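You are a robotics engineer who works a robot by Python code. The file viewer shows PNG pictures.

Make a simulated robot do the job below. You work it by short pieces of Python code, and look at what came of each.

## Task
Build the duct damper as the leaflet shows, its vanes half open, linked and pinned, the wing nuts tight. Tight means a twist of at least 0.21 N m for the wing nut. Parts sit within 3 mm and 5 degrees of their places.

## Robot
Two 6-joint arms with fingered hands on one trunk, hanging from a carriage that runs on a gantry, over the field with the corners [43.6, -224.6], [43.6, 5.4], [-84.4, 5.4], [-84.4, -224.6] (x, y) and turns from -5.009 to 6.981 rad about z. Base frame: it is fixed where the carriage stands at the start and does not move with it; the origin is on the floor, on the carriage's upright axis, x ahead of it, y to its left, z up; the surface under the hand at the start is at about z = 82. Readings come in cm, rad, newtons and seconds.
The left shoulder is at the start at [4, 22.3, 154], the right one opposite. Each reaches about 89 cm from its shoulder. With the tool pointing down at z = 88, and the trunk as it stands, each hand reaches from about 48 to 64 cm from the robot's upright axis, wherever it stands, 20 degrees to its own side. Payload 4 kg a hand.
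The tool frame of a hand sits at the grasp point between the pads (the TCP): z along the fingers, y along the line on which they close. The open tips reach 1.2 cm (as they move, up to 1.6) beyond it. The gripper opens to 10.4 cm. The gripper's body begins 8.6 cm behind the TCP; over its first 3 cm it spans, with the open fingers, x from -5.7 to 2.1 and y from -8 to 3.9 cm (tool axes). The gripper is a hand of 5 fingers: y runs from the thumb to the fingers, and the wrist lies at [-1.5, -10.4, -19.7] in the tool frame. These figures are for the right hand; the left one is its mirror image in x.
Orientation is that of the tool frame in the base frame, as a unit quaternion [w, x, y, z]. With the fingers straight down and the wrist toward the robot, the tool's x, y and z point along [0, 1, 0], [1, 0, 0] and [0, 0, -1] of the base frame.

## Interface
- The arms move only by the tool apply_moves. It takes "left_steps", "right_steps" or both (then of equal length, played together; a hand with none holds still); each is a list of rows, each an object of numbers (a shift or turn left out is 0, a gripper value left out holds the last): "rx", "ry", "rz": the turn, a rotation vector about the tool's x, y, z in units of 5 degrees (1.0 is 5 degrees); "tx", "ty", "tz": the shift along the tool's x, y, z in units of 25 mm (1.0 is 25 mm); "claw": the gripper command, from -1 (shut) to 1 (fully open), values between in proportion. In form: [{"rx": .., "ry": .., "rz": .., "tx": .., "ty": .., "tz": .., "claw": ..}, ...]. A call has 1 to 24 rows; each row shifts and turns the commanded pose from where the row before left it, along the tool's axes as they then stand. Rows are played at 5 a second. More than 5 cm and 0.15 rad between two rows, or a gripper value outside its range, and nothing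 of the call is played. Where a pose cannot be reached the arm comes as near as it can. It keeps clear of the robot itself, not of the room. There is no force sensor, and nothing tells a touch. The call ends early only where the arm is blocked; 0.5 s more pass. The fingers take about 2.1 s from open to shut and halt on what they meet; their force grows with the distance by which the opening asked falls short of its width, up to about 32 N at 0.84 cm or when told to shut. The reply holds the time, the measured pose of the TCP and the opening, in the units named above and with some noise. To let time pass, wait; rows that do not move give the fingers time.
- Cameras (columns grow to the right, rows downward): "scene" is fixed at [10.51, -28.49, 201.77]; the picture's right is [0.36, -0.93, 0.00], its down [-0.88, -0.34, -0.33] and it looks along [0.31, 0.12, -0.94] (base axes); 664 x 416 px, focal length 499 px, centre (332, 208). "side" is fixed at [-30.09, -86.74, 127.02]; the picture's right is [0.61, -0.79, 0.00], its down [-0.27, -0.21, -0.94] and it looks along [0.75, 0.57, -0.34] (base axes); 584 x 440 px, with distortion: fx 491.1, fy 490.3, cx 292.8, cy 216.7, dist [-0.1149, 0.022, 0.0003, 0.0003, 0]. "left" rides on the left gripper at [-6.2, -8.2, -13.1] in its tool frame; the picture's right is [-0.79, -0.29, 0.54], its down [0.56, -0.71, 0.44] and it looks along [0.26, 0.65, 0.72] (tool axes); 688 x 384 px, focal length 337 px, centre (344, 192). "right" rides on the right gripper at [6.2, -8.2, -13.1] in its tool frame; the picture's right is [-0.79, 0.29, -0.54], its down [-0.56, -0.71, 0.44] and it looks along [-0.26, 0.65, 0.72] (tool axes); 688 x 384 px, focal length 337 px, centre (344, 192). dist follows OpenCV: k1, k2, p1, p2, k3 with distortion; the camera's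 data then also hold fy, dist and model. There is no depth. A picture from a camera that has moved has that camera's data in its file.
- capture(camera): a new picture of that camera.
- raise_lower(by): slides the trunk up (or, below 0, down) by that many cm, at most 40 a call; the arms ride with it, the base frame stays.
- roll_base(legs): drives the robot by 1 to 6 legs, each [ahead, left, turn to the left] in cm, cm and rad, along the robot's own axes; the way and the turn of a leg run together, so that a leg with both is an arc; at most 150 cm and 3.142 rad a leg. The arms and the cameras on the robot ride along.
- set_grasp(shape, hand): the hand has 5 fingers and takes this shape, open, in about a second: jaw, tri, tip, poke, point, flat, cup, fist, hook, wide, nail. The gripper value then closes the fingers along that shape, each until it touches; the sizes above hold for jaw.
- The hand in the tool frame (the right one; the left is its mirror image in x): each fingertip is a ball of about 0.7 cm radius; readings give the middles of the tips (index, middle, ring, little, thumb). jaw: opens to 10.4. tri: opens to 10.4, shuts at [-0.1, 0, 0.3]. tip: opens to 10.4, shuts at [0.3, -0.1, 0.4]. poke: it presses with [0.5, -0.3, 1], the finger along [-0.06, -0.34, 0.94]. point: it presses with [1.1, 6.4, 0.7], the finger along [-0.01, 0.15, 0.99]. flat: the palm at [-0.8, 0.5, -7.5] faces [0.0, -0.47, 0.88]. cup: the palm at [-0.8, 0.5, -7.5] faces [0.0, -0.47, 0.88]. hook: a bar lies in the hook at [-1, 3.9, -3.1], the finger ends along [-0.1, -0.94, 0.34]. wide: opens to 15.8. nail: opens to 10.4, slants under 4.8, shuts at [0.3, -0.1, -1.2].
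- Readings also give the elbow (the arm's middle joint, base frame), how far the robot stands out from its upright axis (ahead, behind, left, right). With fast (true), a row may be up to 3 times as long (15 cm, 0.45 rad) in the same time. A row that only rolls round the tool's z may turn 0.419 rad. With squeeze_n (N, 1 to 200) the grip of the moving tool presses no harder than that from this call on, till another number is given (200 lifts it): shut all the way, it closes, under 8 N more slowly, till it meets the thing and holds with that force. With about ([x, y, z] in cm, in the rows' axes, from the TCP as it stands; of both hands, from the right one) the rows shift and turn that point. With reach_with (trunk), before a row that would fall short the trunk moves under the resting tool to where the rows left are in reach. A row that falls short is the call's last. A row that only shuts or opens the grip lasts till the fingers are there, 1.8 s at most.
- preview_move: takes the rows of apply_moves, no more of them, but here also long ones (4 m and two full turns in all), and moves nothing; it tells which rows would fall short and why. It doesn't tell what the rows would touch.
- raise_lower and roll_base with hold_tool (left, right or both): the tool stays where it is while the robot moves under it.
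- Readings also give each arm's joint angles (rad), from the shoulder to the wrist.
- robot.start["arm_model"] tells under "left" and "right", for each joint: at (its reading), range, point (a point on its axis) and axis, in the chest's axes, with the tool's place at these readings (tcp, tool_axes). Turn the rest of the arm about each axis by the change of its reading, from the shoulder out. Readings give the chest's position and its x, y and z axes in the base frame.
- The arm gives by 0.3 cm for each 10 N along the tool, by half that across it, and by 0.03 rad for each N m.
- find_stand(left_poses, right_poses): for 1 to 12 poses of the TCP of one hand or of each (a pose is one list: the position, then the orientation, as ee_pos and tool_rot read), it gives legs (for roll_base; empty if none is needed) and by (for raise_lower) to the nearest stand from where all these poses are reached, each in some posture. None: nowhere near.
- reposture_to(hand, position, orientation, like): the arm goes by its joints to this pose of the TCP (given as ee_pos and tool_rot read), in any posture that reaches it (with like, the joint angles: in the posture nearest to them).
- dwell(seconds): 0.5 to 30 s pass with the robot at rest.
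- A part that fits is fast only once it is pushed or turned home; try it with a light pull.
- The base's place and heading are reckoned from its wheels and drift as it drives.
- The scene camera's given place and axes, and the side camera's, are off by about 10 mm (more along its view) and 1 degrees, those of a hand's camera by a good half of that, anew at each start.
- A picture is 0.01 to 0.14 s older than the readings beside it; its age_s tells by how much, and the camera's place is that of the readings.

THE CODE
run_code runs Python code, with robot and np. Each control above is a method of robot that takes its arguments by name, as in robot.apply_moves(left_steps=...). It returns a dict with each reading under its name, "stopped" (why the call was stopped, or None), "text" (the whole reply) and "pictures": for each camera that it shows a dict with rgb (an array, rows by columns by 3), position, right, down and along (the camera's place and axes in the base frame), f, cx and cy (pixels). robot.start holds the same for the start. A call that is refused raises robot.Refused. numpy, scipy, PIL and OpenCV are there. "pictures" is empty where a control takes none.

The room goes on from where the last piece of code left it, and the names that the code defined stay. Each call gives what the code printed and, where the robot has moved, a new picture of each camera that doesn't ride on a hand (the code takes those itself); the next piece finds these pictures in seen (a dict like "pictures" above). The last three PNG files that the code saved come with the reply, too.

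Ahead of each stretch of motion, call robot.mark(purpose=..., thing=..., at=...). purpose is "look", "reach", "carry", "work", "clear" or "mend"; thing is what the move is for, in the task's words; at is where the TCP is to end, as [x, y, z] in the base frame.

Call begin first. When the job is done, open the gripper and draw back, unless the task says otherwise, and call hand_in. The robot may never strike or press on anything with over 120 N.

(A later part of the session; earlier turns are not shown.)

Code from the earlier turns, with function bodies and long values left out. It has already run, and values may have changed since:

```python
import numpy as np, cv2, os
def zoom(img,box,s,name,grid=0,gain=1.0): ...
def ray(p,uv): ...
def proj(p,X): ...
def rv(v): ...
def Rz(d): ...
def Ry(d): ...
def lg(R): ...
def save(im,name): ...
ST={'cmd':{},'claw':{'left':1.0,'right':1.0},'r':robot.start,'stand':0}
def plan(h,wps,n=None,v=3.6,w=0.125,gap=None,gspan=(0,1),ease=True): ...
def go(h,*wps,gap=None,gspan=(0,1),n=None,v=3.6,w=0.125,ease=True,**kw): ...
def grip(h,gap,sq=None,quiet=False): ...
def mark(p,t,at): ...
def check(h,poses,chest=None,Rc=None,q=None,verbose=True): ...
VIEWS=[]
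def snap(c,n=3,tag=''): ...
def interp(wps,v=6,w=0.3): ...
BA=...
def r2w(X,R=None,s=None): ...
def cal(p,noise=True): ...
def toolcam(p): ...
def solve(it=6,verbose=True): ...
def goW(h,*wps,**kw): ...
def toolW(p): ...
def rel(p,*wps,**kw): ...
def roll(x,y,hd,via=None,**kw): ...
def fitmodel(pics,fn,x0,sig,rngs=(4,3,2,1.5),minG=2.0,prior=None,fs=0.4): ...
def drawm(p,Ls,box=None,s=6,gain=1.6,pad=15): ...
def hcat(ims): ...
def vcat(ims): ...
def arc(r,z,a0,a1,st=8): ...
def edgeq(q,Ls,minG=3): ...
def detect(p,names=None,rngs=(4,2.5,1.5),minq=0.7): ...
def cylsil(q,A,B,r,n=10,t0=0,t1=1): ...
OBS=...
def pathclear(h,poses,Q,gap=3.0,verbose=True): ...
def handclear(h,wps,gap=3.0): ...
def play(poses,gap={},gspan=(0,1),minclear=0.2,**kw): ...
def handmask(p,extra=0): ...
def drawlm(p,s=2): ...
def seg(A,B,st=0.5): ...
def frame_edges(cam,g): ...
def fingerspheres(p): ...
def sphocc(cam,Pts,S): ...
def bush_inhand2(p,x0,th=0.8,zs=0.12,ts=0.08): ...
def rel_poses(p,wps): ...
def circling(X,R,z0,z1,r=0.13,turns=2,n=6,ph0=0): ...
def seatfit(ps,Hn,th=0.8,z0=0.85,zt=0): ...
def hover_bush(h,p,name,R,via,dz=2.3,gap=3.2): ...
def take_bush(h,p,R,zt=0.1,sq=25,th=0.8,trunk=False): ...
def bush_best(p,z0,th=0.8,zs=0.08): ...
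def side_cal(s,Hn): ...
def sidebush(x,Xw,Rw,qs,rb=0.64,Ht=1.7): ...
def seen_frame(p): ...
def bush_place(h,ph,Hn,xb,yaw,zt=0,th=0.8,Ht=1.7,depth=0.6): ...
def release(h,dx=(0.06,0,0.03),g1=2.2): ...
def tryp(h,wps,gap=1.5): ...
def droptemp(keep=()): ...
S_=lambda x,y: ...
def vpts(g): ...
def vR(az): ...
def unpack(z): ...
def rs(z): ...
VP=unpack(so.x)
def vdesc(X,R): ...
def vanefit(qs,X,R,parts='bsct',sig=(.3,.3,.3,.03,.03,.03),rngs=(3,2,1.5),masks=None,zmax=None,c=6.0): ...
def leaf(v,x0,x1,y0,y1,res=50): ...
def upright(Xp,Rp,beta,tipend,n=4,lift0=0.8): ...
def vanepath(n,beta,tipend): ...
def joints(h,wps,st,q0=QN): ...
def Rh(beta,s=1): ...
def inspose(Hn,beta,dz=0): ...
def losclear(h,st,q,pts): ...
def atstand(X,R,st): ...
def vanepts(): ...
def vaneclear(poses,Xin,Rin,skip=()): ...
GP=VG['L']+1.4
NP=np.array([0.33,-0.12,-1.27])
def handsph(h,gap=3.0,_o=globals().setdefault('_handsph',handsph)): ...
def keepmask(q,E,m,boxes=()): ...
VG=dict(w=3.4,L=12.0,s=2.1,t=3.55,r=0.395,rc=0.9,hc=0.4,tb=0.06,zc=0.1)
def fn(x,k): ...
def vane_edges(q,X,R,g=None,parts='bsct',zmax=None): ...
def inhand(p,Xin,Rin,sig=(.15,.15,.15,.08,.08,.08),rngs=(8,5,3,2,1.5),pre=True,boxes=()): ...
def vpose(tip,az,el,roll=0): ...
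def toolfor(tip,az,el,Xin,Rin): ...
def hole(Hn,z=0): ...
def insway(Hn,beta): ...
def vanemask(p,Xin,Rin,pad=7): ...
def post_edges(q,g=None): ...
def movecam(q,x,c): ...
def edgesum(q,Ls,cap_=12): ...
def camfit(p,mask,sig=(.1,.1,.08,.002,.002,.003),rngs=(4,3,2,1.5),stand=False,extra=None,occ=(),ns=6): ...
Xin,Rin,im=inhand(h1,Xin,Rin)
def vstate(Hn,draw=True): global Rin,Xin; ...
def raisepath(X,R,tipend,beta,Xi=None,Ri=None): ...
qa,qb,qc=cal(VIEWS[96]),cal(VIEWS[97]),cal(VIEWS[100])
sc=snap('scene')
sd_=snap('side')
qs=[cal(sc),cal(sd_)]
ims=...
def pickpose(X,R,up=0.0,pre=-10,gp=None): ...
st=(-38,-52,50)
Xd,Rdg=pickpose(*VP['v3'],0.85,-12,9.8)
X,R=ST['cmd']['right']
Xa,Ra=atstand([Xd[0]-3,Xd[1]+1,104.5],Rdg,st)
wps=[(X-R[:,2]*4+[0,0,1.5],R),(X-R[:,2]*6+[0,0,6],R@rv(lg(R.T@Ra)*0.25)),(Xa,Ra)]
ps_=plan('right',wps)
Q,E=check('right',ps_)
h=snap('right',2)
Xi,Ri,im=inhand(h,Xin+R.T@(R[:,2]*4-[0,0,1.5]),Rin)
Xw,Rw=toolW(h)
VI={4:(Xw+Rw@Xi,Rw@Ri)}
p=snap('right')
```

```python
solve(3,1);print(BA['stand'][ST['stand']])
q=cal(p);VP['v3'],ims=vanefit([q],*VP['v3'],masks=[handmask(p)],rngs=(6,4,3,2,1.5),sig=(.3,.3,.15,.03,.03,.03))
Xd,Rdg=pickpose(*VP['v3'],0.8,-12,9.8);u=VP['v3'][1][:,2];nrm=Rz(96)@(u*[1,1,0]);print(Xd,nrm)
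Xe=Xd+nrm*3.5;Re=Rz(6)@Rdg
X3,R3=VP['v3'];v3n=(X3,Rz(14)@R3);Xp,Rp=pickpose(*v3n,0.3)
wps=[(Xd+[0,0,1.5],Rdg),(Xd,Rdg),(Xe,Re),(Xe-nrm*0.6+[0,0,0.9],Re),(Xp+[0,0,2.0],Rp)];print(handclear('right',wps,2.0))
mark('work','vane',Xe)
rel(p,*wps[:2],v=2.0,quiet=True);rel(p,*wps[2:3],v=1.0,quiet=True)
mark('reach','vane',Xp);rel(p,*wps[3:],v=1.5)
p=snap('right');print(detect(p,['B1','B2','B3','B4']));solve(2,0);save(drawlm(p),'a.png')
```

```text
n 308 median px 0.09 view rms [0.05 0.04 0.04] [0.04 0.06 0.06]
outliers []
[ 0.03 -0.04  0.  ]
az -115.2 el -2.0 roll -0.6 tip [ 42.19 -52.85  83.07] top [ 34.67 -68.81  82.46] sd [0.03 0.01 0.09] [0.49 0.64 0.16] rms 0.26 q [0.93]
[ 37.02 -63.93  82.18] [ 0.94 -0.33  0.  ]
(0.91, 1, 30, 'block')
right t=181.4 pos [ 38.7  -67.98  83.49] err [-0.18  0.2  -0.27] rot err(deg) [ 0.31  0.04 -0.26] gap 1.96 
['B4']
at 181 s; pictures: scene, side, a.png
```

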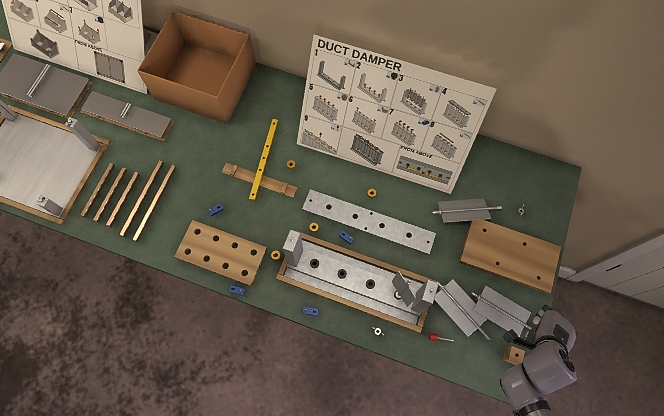

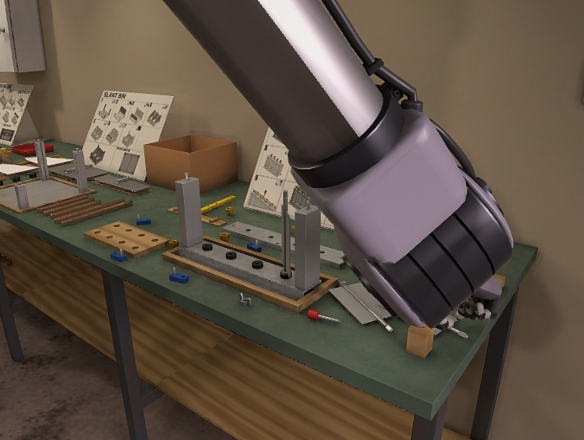

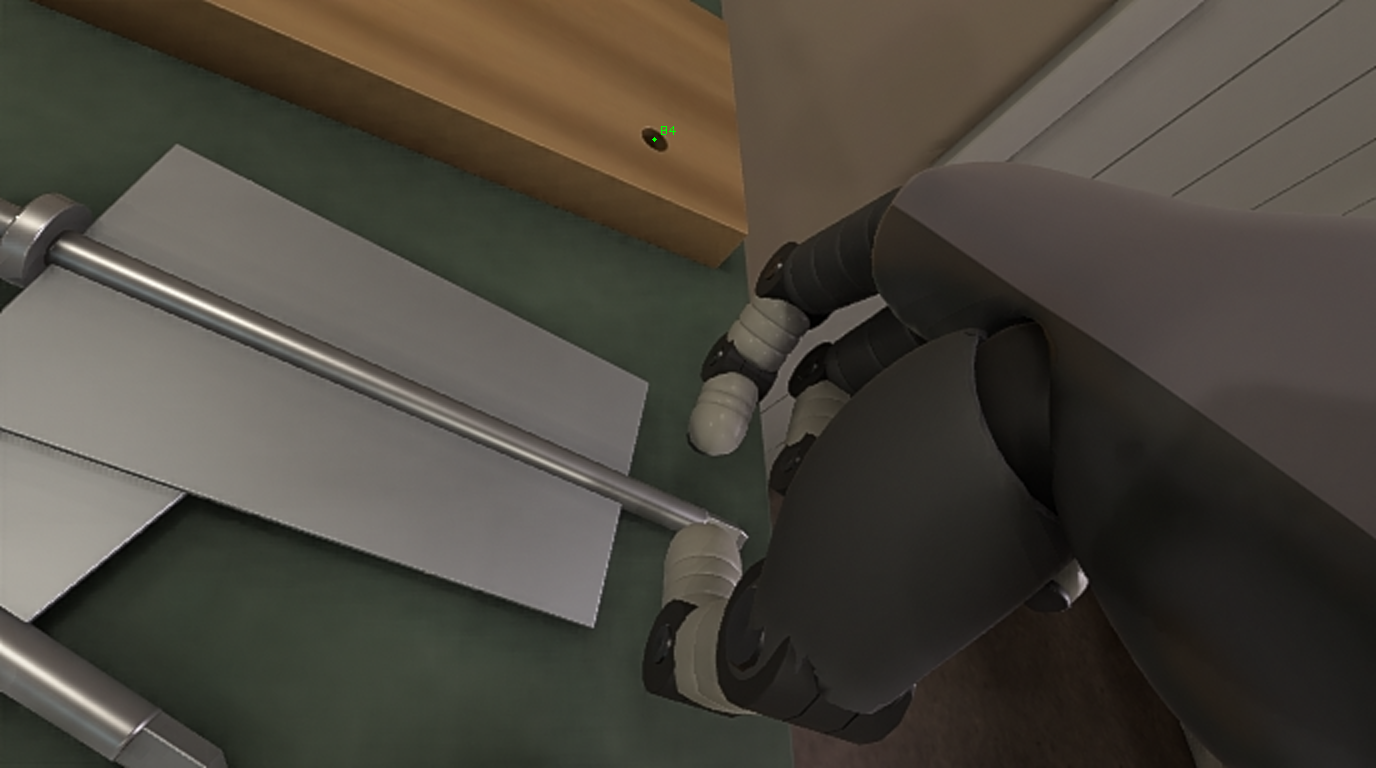

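```python
Xw,Rw=toolW(p);Xi,Ri,im=inhand(p,Rw.T@(v3n[0]-Xw),Rw.T@v3n[1],sig=(.4,.4,.15,.08,.08,.08));VP['v3']=(Xw+Rw@Xi,Rw@Ri);print(vdesc(*VP['v3']))
def takevane(p,X,R,zc=82.72,pre=-10,roll_=0):
    global Xin,Rin
    Xp,Rp=pickpose(X,R,0,pre);c=Xp+Rp@NP
    if zc: c[2]=zc
    Rp=Rp@Ry(roll_);Xp=c-Rp@NP;print('pick',Xp,handclear('right',[(Xp+[0,0,1],Rp),(Xp,Rp)],2.0))
    d=Xp-toolW(p)[0];mark('reach','vane',Xp)
    rel(p,*([(Xp+[0,0,0.9],Rp)] if np.linalg.norm(d[:2])>0.3 else []),(Xp,Rp),v=1.3,minclear=-0.3)
    r=grip('right',0,6)
    g=snap('right');detect(g,['B1','B2','B3','B4']);solve(2,0);Xw,Rw=toolW(g);print('tool',Xw)
    Xin,Rin,im=inhand(g,Rw.T@(X-Xw),Rw.T@R);print(vdesc(Xw+Rw@Xin,Rw@Rin));save(im,'a.png');return g
g=takevane(p,*VP['v3'])
```

```text
in hand: grip pt [-0.09  0.48  1.31] tip [15.18 -2.19  1.53] turned [-3.41 -0.43  0.4 ] sd [0.01 0.03 0.05] rms 0.26 q 0.66
az -101.7 el -1.0 roll 2.7 tip [ 42.34 -53.04  82.46] top [ 38.77 -70.32  82.17]
pick [ 39.2  -68.55  81.44] (0.36, 1, 1, 'table')
right clearance 0.62 row 3 sphere 1 table
right t=182.7 pos [ 39.18 -68.6   81.5 ] err [-0.13  0.13 -0.2 ] rot err(deg) [ 0.69  0.14 -0.03] gap 1.97 
right t=183.4 pos [ 39.15 -68.59  81.48] err [-0.16  0.14 -0.22] rot err(deg) [ 0.66 -0.02 -0.19] gap 0.82 
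tips [[0.72, 0.81, -1.14], [-0.94, -0.37, -4.64], [-2.57, -0.67, -5.52], [-4.15, -0.92, -6.25], [0.03, -1.29, -1.33]]
tool [ 39.13 -68.53  81.59]
in hand: grip pt [ 0.58 -0.28 -0.95] tip [15.83 -3.06 -1.16] turned [ 2.99  0.29 -0.26] sd [0.01 0.03 0.04] rms 0.21 q 0.93
az -101.4 el -1.8 roll -0.2 tip [ 42.14 -52.72  83.03] top [ 38.65 -70.01  82.49]
at 183 s; pictures: scene, side, a.png
```

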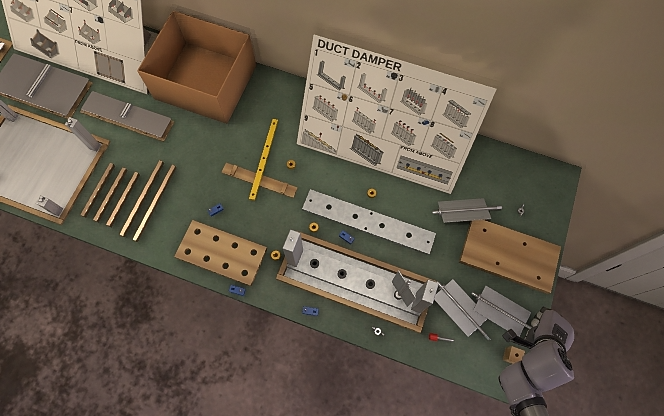

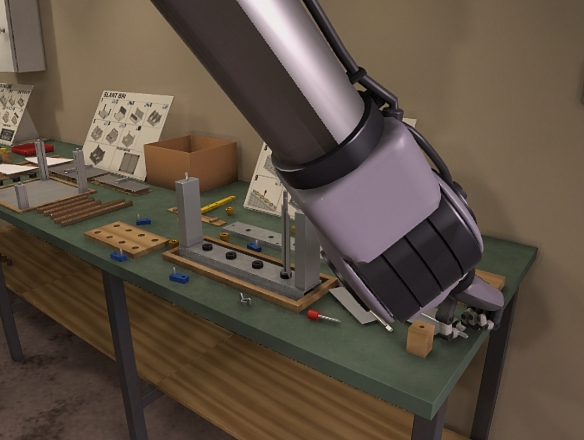

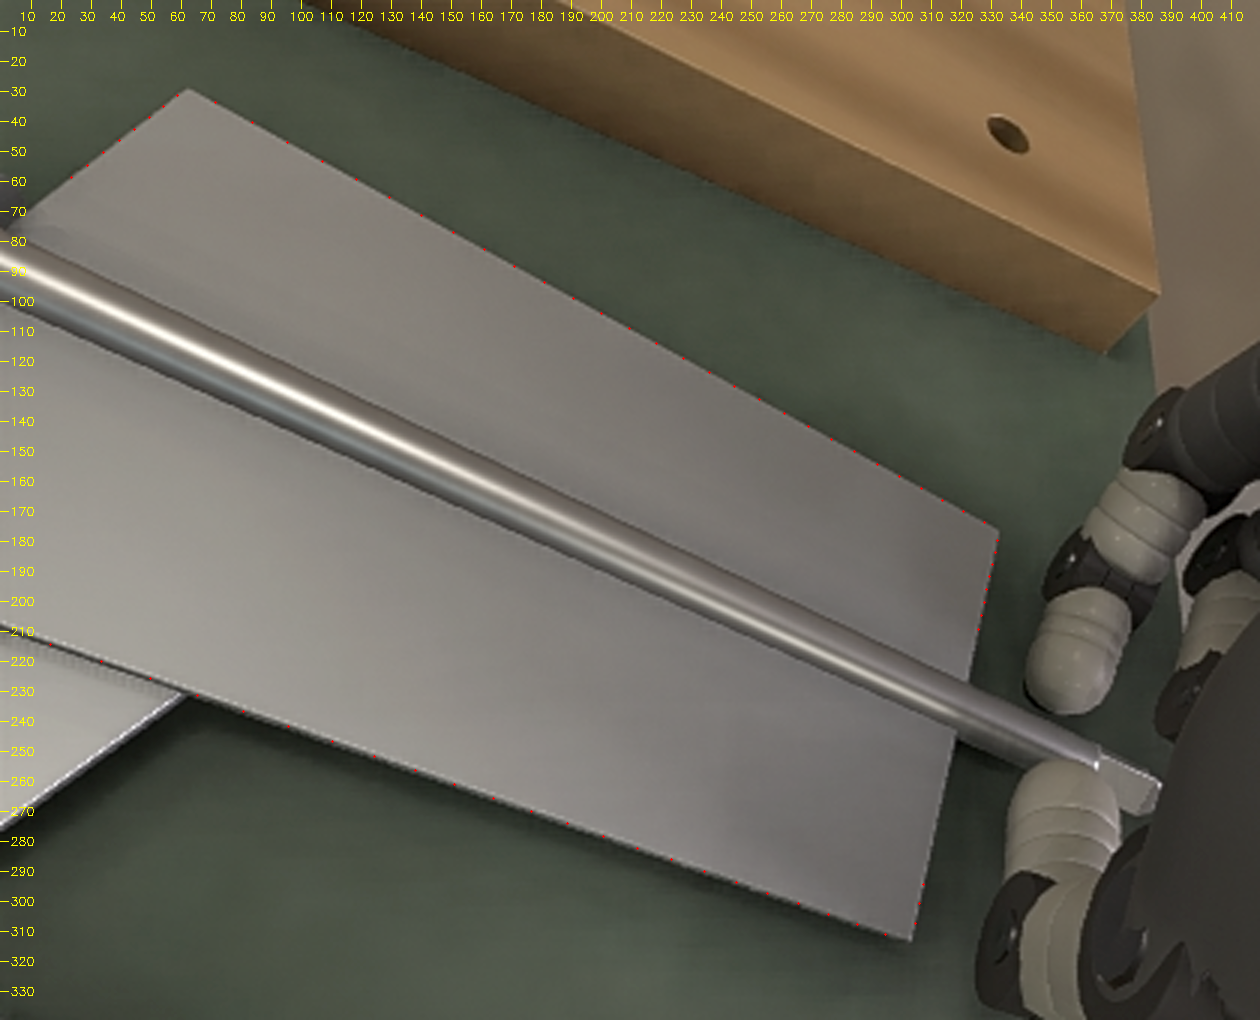

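```python
Xw,Rw=toolW(g);Xv,Rv=Xw+Rw@Xin,Rw@Rin;tip0=Xv-Rv[:,2]*VG['s'];te=np.array([41.0,-58.3,82.45]);beta=-35
w1=[toolfor(tip0+[0,-0.2,0],-101.4,7,Xin,Rin),toolfor([41.6,-55.3,82.8],-101.4,20,Xin,Rin),toolfor(te,-101,35,Xin,Rin)]
w2=[toolfor(te,-85,52,Xin,Rin),toolfor(te,-62,70,Xin,Rin),toolfor(te+[0,0,0.4],-42,87,Xin,Rin),toolfor([39,-57.5,87.5],-38,90,Xin,Rin),toolfor([27,-55,88],beta,90,Xin,Rin)]
print(vaneclear([(Xw,Rw)]+w1+w2,Xin,Rin,('table',)),handclear('right',[(Xw,Rw)]+w1+w2,.8));check('right',rel_poses(g,interp([(Xw,Rw)]+w1+w2,3,.12)))
mark('carry','vane',w2[-1][0])
r=play({'right':[ST['cmd']['right']]*2},minclear=-1);print(r['right_fingertips'])
rel(g,*w1,v=2.2,w=0.09,minclear=-0.5)
g2=snap('right');print(g2['tips'][[0,4]]);Xin,Rin,im=inhand(g2,Xin+[0,0,0.3],Rin);Xw,Rw=toolW(g2);print(vdesc(Xw+Rw@Xin,Rw@Rin));save(im,'a.png')
```

```text
(2.42, 2, 36, 'board') (0.5, 0, 1, 'table')
right max err 0.00 margins [0.84 0.8  0.85 1.28 0.66 1.72] min|q5| 0.79 max dq 0.14 end [-0.32  0.4   0.    1.61 -1.55 -0.94  0.58]
right clearance 0.62 row 0 sphere 1 table
right t=184.3 pos [ 39.15 -68.58  81.48] err [-0.16  0.15 -0.22] rot err(deg) [ 0.69  0.14 -0.19] gap 0.29 
[[0.6, 0.56, -1.2], [-1.0, -0.32, -5.29], [-2.54, -0.65, -6.11], [-4.2, -0.89, -6.64], [0.03, -1.12, -1.37]]
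right t=186.4 pos [ 38.6  -71.96  90.75] err [-0.12  0.07 -0.29] rot err(deg) [ 0.61 -0.21 -0.17] gap 0.17 
[[ 0.6   0.56 -1.2 ]
 [ 0.03 -1.12 -1.37]]
in hand: grip pt [ 0.56 -0.27 -0.76] tip [15.63 -3.91 -1.01] turned [ 1.47 -0.17 -3.25] sd [0.01 0.02 0.04] rms 0.28 q 0.86
az -97.2 el 34.6 roll -3.1 tip [ 40.41 -58.24  82.26] top [ 38.6  -72.66  92.28]
at 186 s; pictures: scene, side, a.png
```

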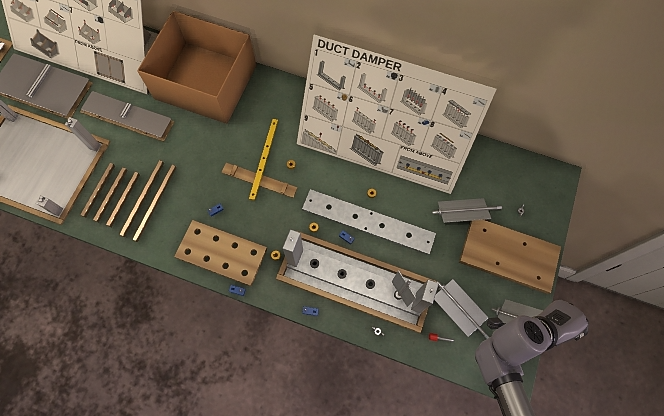

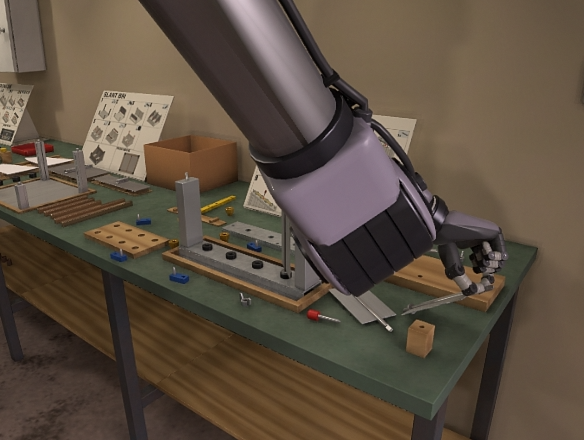

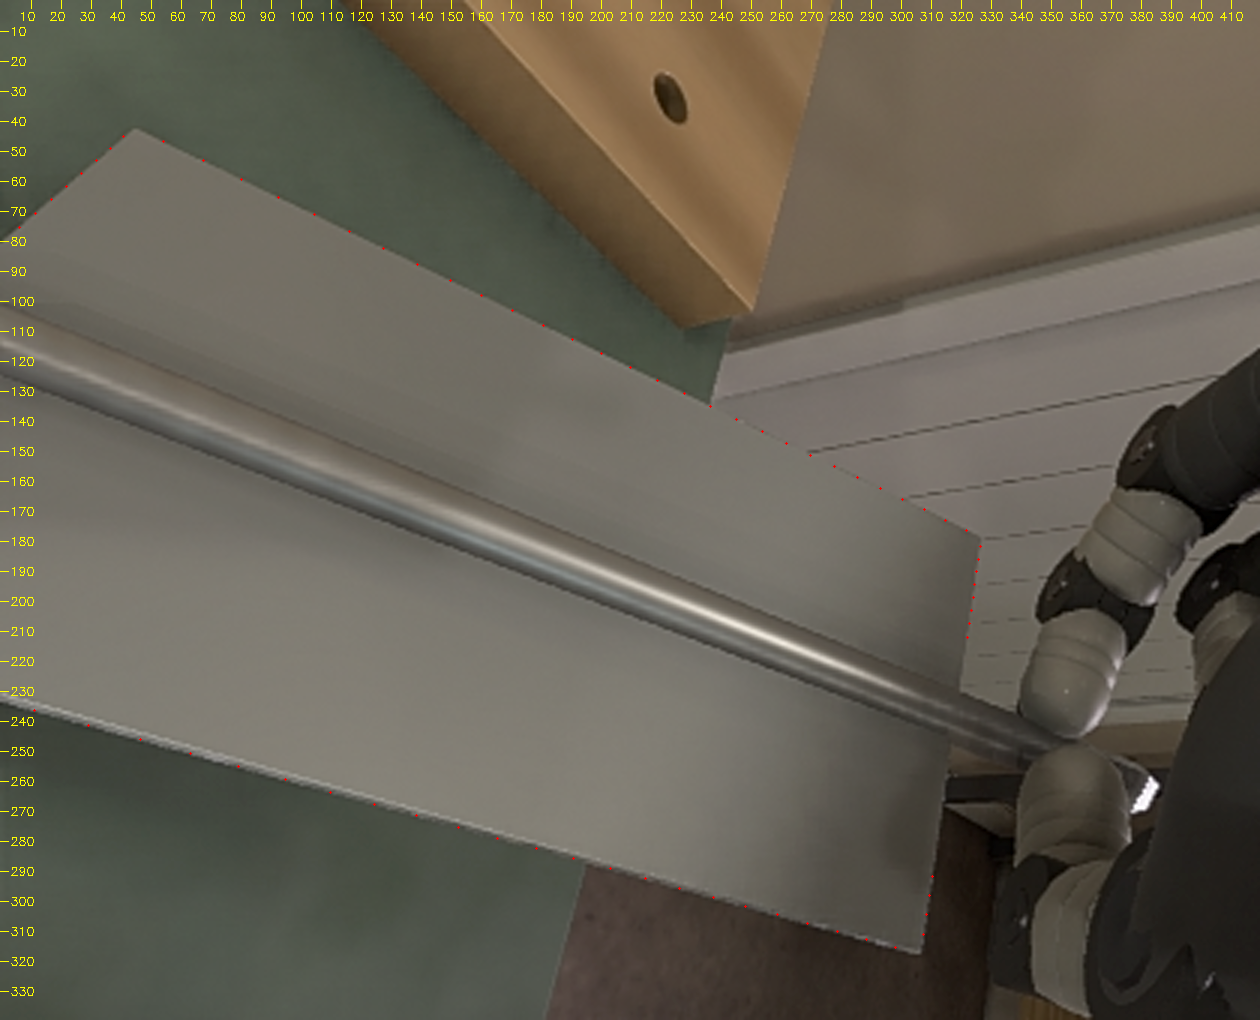

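```python
te=np.array([40.4,-58.25,82.3])
w2=[toolfor(te,-83,52,Xin,Rin),toolfor(te,-62,70,Xin,Rin),toolfor(te+[0,0,0.4],-42,87,Xin,Rin),toolfor([39,-57.5,87.5],-38,90,Xin,Rin),toolfor([26,-55,88],beta,90,Xin,Rin)]
print(vaneclear([(Xw,Rw)]+w2,Xin,Rin,('table',)),handclear('right',[(Xw,Rw)]+w2,.8))
mark('carry','vane',toolfor(hole(3,0.7),beta,90,Xin,Rin)[0])
rel(g2,*w2,v=2.8,w=0.11)
roll(-39,-19,50)
def arrive():
    global Xin,Rin
    g=snap('right');Xin,Rin,im=inhand(g,Xin,Rin);im2=camfit(g,handmask(g)|vanemask(g,Xin,Rin),sig=(.3,.3,.08,.002,.002,.004),stand=True,ns=10,extra=instedges,occ=[OBS['V%d'%k] for k in VI]);Xw,Rw=toolW(g);print(vdesc(Xw+Rw@Xin,Rw@Rin));save(im2,'a.png');return g
def instedges(q): return [L for k in VI for L in vane_edges(q,*VI[k],parts='bt')]
VI[4]=(hole(4,0.5),Rz(50.4))
g5=arrive()
```

```text
(3.44, 0, 4, 'block') (6.22, 0, 9, 'block')
right t=191.0 pos [ 26.52 -55.46 104.42] err [-0.12  0.01  0.04] rot err(deg) [ 0.54 -0.21 -0.25] gap 0.22 
legs [[24.98, 22.33, -0.01]] chest [-38.97 -18.64 140.32] 50.14 [-38.46, -18.72, 0.878] None
left t=193.5 pos [-39.36  42.68 102.72] err [-0.08 -0.35 -0.01] rot err(deg) [ 0.26  0.09 -0.25] gap 3.36 
right t=193.5 pos [ 25.36 -22.11 104.38] err [-0.23 -0.13 -0.05] rot err(deg) [ 0.5  -0.33 -0.26] gap 0.22 
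in hand: grip pt [ 0.73 -0.37 -0.83] tip [15.81 -3.92 -0.43] turned [-0.7  -2.31  0.3 ] sd [0.02 0.03 0.05] rms 0.29 q 0.76
cam nudge [ 0.32  0.02 -0.04] [-0.01 -0.   -0.  ] sd [0.02 0.1  0.04] [0.09 0.08 0.18] rms 0.30 q 0.69 [9.5 9.3 9.2 9.2 9.2]
stand [0.35 0.02] 0.1392982204948112
az 149.6 el 87.5 roll 0.3 tip [ 25.48 -22.18  87.99] top [ 24.82 -21.79 105.62]
at 193 s; pictures: scene, side, a.png
```

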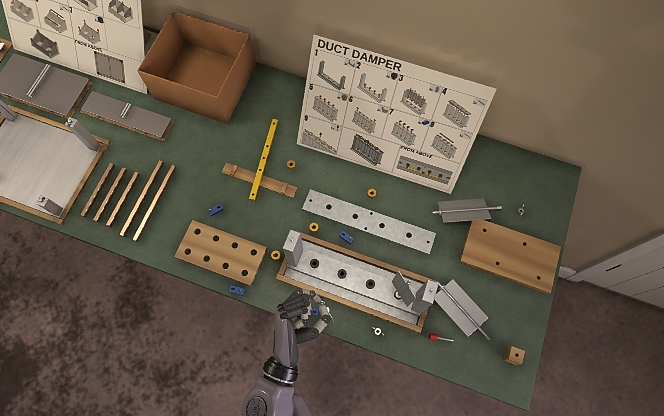

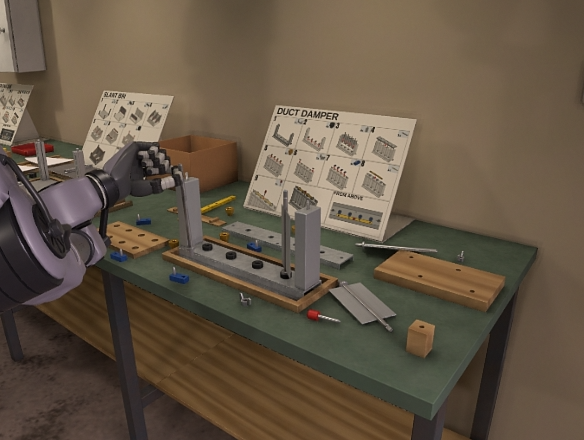

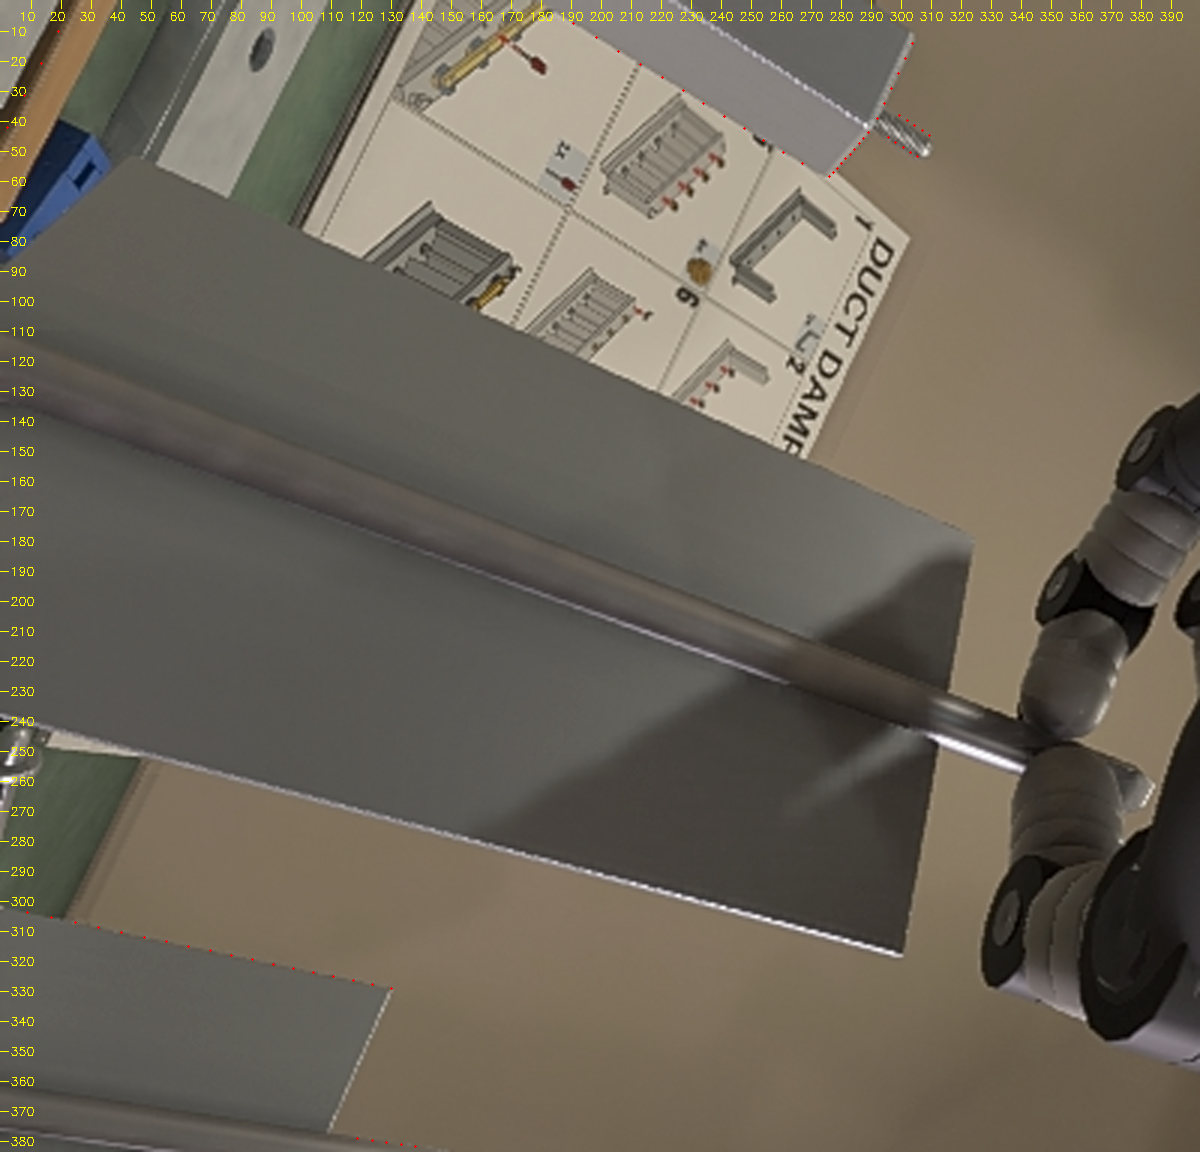

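```python
src='''
def rib_edges(q,X,R):
    return cylsil(q,X+R[:,2]*1.0,X+R[:,2]*11.5,VG['r'],16)
def sidenudge(s,Hn):
    """side picture shifted so that bush Hn falls where it shows"""
    q=cal(s);H=hole(Hn);v=H-q['position'];a=np.degrees(np.arctan2(v[1],v[0]))
    base=[arc(1.1,-0.8,a+105,a+255,10)]+[seg([1.1*np.cos(b),1.1*np.sin(b),-.7],[1.1*np.cos(b),1.1*np.sin(b),-.1],.1) for b in np.radians([a-90,a+90])]+[arc(1.1,0,a+35,a+80,10),arc(1.1,0,a-80,a-35,10)]
    fn=lambda x,k:[L+H+x[0]*q['right']+x[1]*q['down'] for L in base]
    x,sd,e=fitmodel([q],fn,[0,0],[.2,.2],rngs=(1.5,1.5),minG=1.0);return x
def vjoint(h,s,Hn,Xi,Ri,useside=True):
    tc=toolcam(h);m=handmask(h);Xw,Rw=toolW(h);q=cal(s);C=Xi+Ri[:,2]*GP
    if useside:
        if Hn not in SN: SN[Hn]=sidenudge(s,Hn);print('side nudge',SN[Hn])
        q=dict(q,position=q['position']-SN[Hn][0]*q['right']-SN[Hn][1]*q['down'])
    def pose(x): R2=rv(x[3:6])@Ri;return C+x[:3]-R2[:,2]*GP,R2
    def sed(x):
        X,R=pose(x);X=Xw+x[6:9]+Rw@X;R=Rw@R;c=R.T@(q['position']-X);ang=abs(c[1])/np.hypot(c[0],c[1])
        E=vane_edges(q,X,R,parts='b',zmax=10.5)[:2] if ang*3.41>0.5 else cylsil(q,X+R[:,2]*.5,X+R[:,2]*10,VG['r'],24)
        return E+cylsil(q,X+R[:,2]*-1.0,X+R[:,2]*-1.6,0.36,6)
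    k1=keepmask(tc,vane_edges(tc,Xi,Ri),m);k2=keepmask(q,sed(np.zeros(9)),None,[OBS['postR']])
    fn=lambda x,k:[L[i] for L,i in zip(vane_edges(tc,*pose(x)) if k==0 else sed(x),(k1,k2)[k]) if i is not None]
    x,sd,e=fitmodel([tc,q] if useside else [tc],fn,np.zeros(9),[.1,.1,.1,.03,.03,.03,.05,.05,.05],rngs=(2.5,2,1.5,1.5),minG=1.2)
    X,R=pose(x);Xv,Rv=Xw+x[6:9]+Rw@X,Rw@R;d=Xv-Rv[:,2]*VG['s']-hole(Hn)
    print('joint: tip-hole',d,'axis',Rv[:,2],'blade az %.1f'%np.degrees(np.arctan2(Rv[1,0],Rv[0,0])),'tool nudge',x[6:9],'turn',np.degrees(x[3:6]),'q',[round(float(edgeq(p_,fn(x,k),1.5)),2) for k,p_ in enumerate((tc,q))])
    u,v=proj(q,hole(Hn)).astype(int)
    save(hcat([drawm(q,fn(x,1)+[arc(1.1,0,0,350,15)+hole(Hn)],(u-20,v-90,u+25,v+10),8,1.4),zoom(s['rgb'],(u-15,v-22,u+15,v+10),25,None,10,1.5)]),'b.png');save(drawm(tc,fn(x,0),(0,0,400,384),2,1.3),'a.png')
    return X+Rw.T@x[6:9],R,d
SN={}
'''
open('lib17.py','a').write(src);exec(src)
def hovervane(g,Hn,beta,via):
    global Xin,Rin
    Xw,Rw=toolW(g);w=[toolfor(hole(Hn,2.2)+via,beta,90,Xin,Rin),toolfor(hole(Hn,1.5)+np.array(via)*0.15,beta,90,Xin,Rin),toolfor(hole(Hn,0.7),beta,90,Xin,Rin)];print(vaneclear([(Xw,Rw)]+w,Xin,Rin))
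    rel(g,*w,v=3.0)
    return lookvane(Hn)
def lookvane(Hn,useside=True):
    global Xin,Rin
    h=snap('right',2);s=snap('side',3);Xin,Rin,im=inhand(h,Xin,Rin,pre=False,rngs=(5,3,2,1.5));im2=camfit(h,handmask(h)|vanemask(h,Xin,Rin),sig=(.12,.12,.08,.002,.002,.003),ns=4,extra=instedges,occ=[np.array(OBS['V%d'%k])+[1,-1,1,-1,0,-1] for k in VI]);save(im2,'c.png')
    Xin,Rin,d=vjoint(h,s,Hn,Xin,Rin,useside);return h
beta=-28;h1=hovervane(g5,3,beta,[-5,2.7,0])
```

```text
(1.17, 10, 0, 'V4')
right t=195.3 pos [ 35.72 -29.65 102.19] err [-0.35 -0.02 -0.13] rot err(deg) [ 0.62 -0.37 -0.25] gap 0.22 
in hand: grip pt [ 0.72 -0.34 -0.74] tip [15.84 -3.7  -0.23] turned [-1.21 -0.12  0.7 ] sd [0.01 0.03 0.05] rms 0.28 q 0.82
cam nudge [-0.03  0.01  0.08] [-0.03 -0.04 -0.  ] sd [0.11 0.05 0.04] [0.09 0.11 0.16] rms 0.19 q 0.96 [12. 12. 12. 12.]
side nudge [0.01 0.06]
joint: tip-hole [0.17 0.39 1.01] axis [-0.02 -0.01  1.  ] blade az 61.5 tool nudge [-0.1   0.12 -0.  ] turn [ 0.3  -0.07  0.08] q [0.79, 0.73]
at 195 s; pictures: scene, side, c.png, b.png, a.png
```

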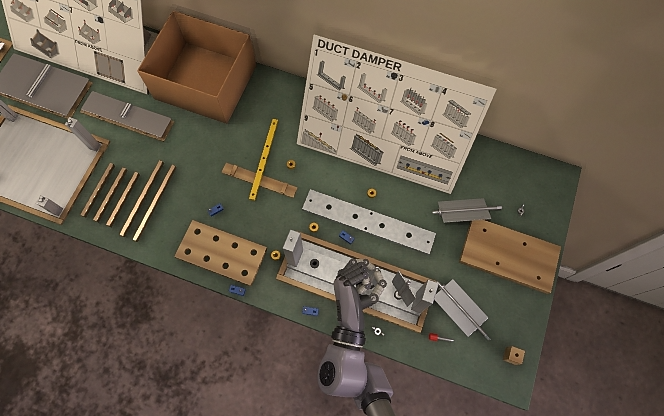

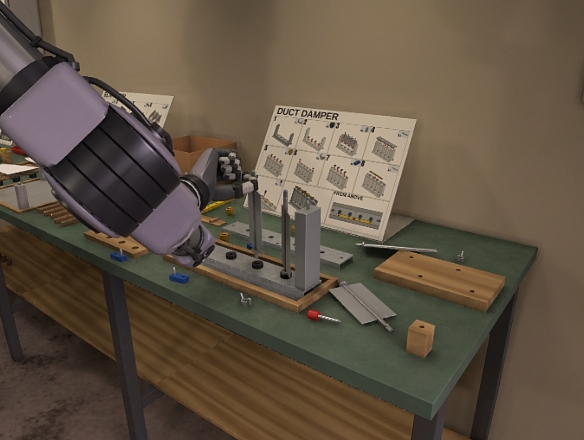

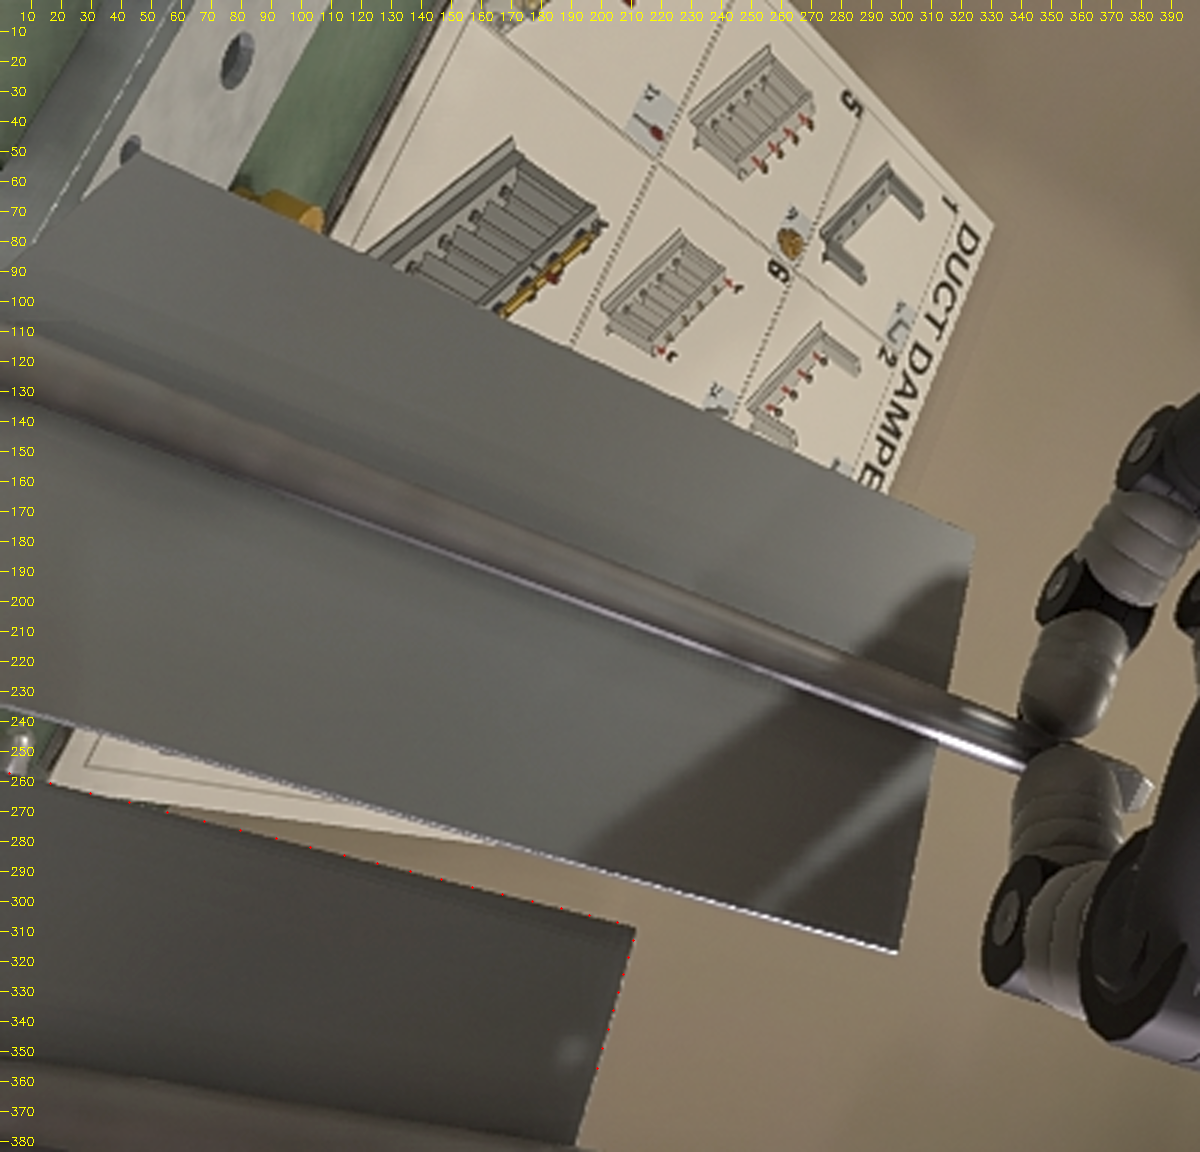

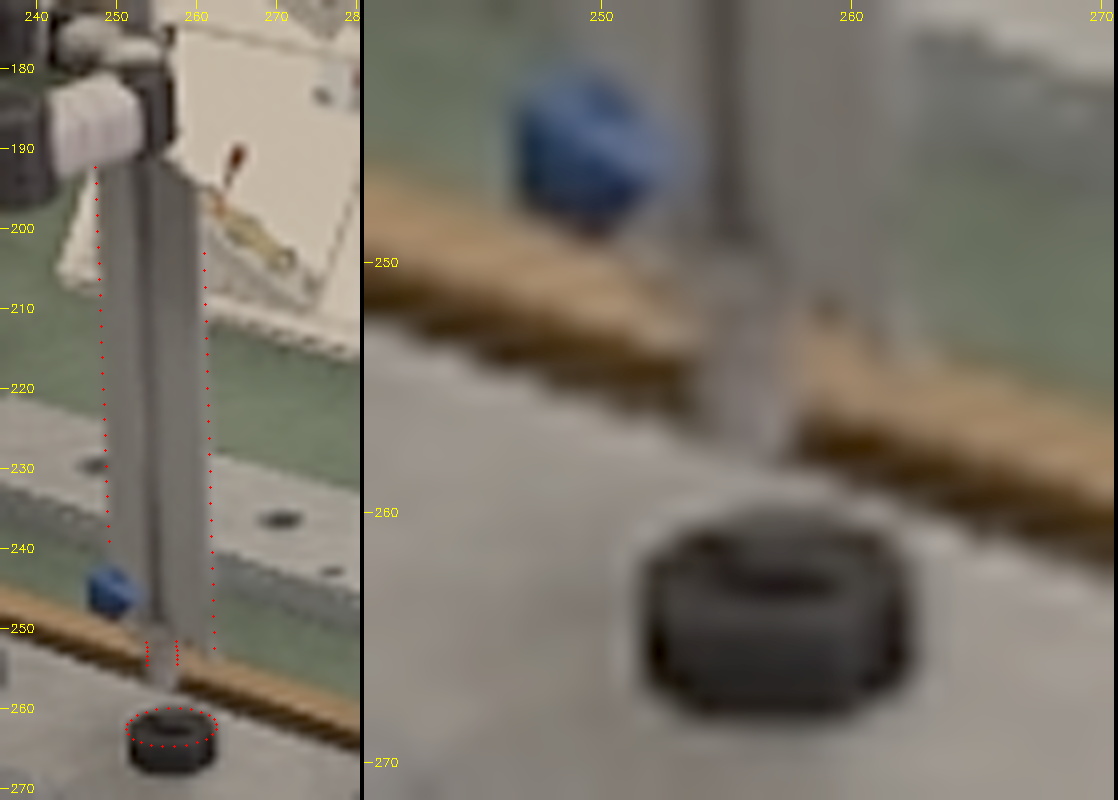

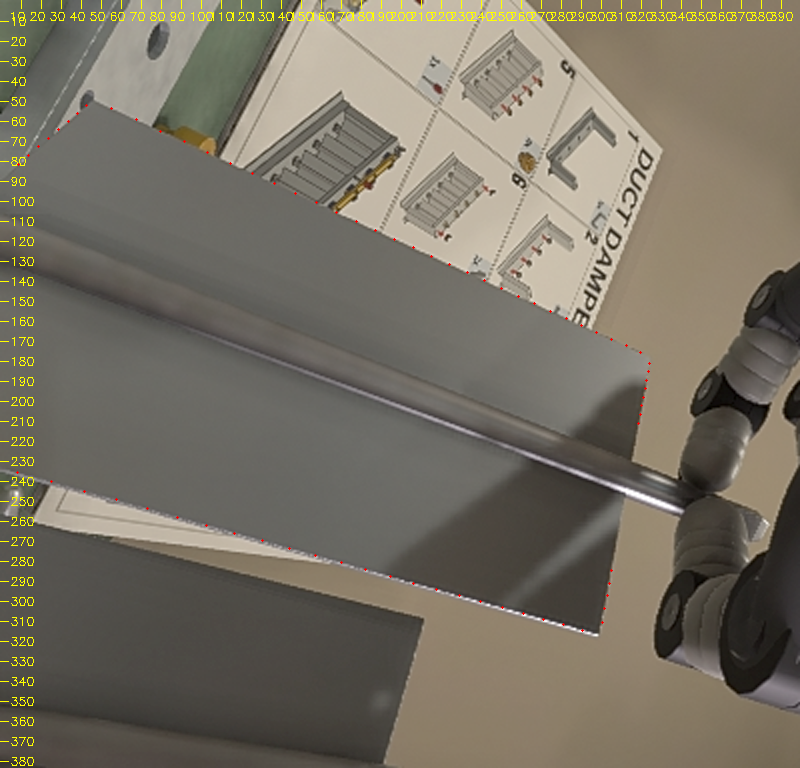

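```python
sc=snap('scene',4);q=cal(sc);Xw,Rw=toolW(h1);Xv,Rv=Xw+Rw@Xin,Rw@Rin
u,v=proj(q,hole(3,7)).astype(int);E=vane_edges(q,Xv,Rv,parts='bct')+[arc(1.1,0,0,350,15)+hole(k) for k in(2,3)]+vane_edges(q,*VI[4],parts='bt')
box=(u-25,v-28,u+55,v+32);save(vcat([zoom(sc['rgb'],box,12,None,10,1.4),drawm(q,E,box,12,1.4)]),'a.png')
print(Xv+Rv[:,2]*15.55,toolW(h1)[0],r2w(h1['tcp']),r2w(h1['cmd'][0]))
```

```text
[ 35.2  -29.36 103.85] [ 36.11 -29.66 102.46] [ 36.08 -29.63 102.19] [ 36.44 -29.6  102.32]
at 195 s; pictures: a.png
```

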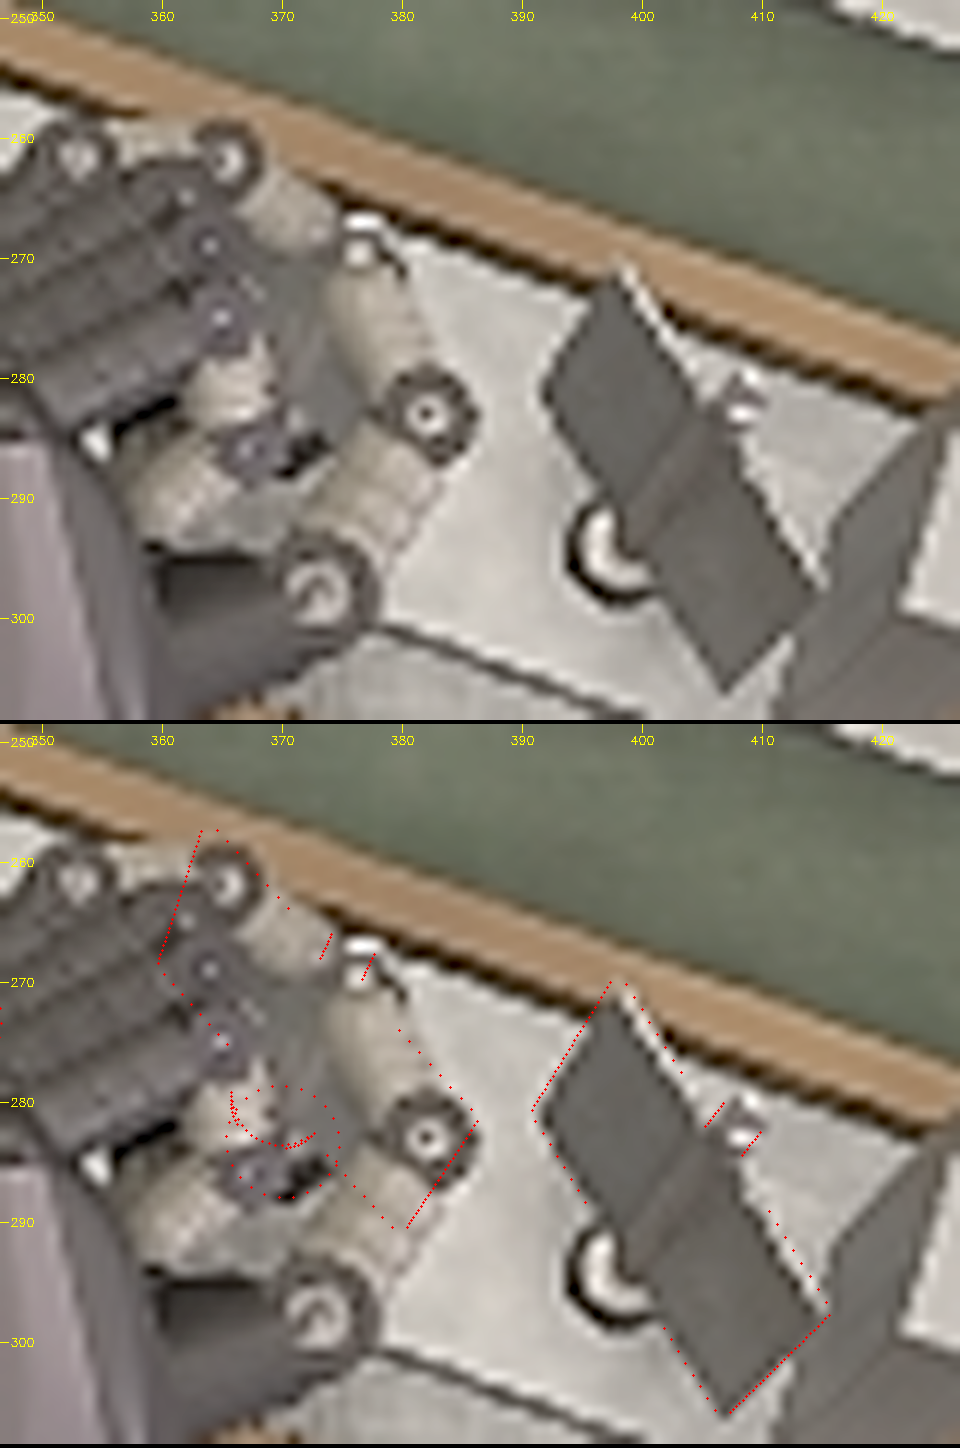

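```python
src=open('lib17.py').read();src=src[src.index('def vjoint'):src.index('SN={}')].replace('[.1,.1,.1,.03,.03,.03,.05,.05,.05]','[.1,.1,.1,.03,.03,.03,.2,.05,.1]');exec(src)
Xi,Ri,_=inhand(h1,Xin,Rin,pre=False,rngs=(5,3,2,1.5));s=[v for v in VIEWS if v['cam']=='side'][-1]
Xin,Rin,d=vjoint(h1,s,3,Xi,Ri)
def enter(h,Hn,beta,z=-0.75,off=(0,0,0)):
    H=hole(Hn)+off;rel(h,toolfor(H+[0,0,0.6],beta,90,Xin,Rin),toolfor(H+[0,0,0.35],beta,90,Xin,Rin),quiet=True,v=0.6);rel(h,toolfor(H+[0,0,z],beta,90,Xin,Rin),v=0.45,n=4)
assert np.linalg.norm(d[:2]-[0.05,0.3])<0.12
enter(h1,3,beta,-0.6)
h2=lookvane(3);print(h2['tips'][[0,4]])
```

```text
in hand: grip pt [ 0.72 -0.35 -0.75] tip [15.84 -3.69 -0.23] turned [-0.26 -0.   -0.04] sd [0.01 0.03 0.05] rms 0.27 q 0.79
joint: tip-hole [0.   0.29 1.  ] axis [-0.02 -0.01  1.  ] blade az 61.5 tool nudge [-0.29  0.02 -0.  ] turn [ 0.25 -0.06  0.07] q [0.81, 0.76]
right t=197.9 pos [ 36.18 -30.01 100.69] err [-0.19 -0.27 -0.01] rot err(deg) [ 0.63 -0.19 -0.31] gap 0.22 
in hand: grip pt [ 0.72 -0.31 -0.78] tip [15.86 -3.62 -0.35] turned [0.89 0.19 0.11] sd [0.02 0.03 0.05] rms 0.29 q 0.74
cam nudge [-0.08  0.03  0.15] [-0.05 -0.08  0.  ] sd [0.11 0.05 0.04] [0.08 0.11 0.16] rms 0.17 q 0.94 [11.4  8.9  8.7  8.7]
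joint: tip-hole [ 0.07  0.03 -0.58] axis [ 0. -0.  1.] blade az 60.8 tool nudge [-0.24  0.02  0.  ] turn [-0.05 -0.13  0.06] q [0.74, 0.79]
[[ 0.6   0.5  -1.21]
 [ 0.04 -1.02 -1.33]]
at 198 s; pictures: scene, side, c.png, b.png, a.png
```

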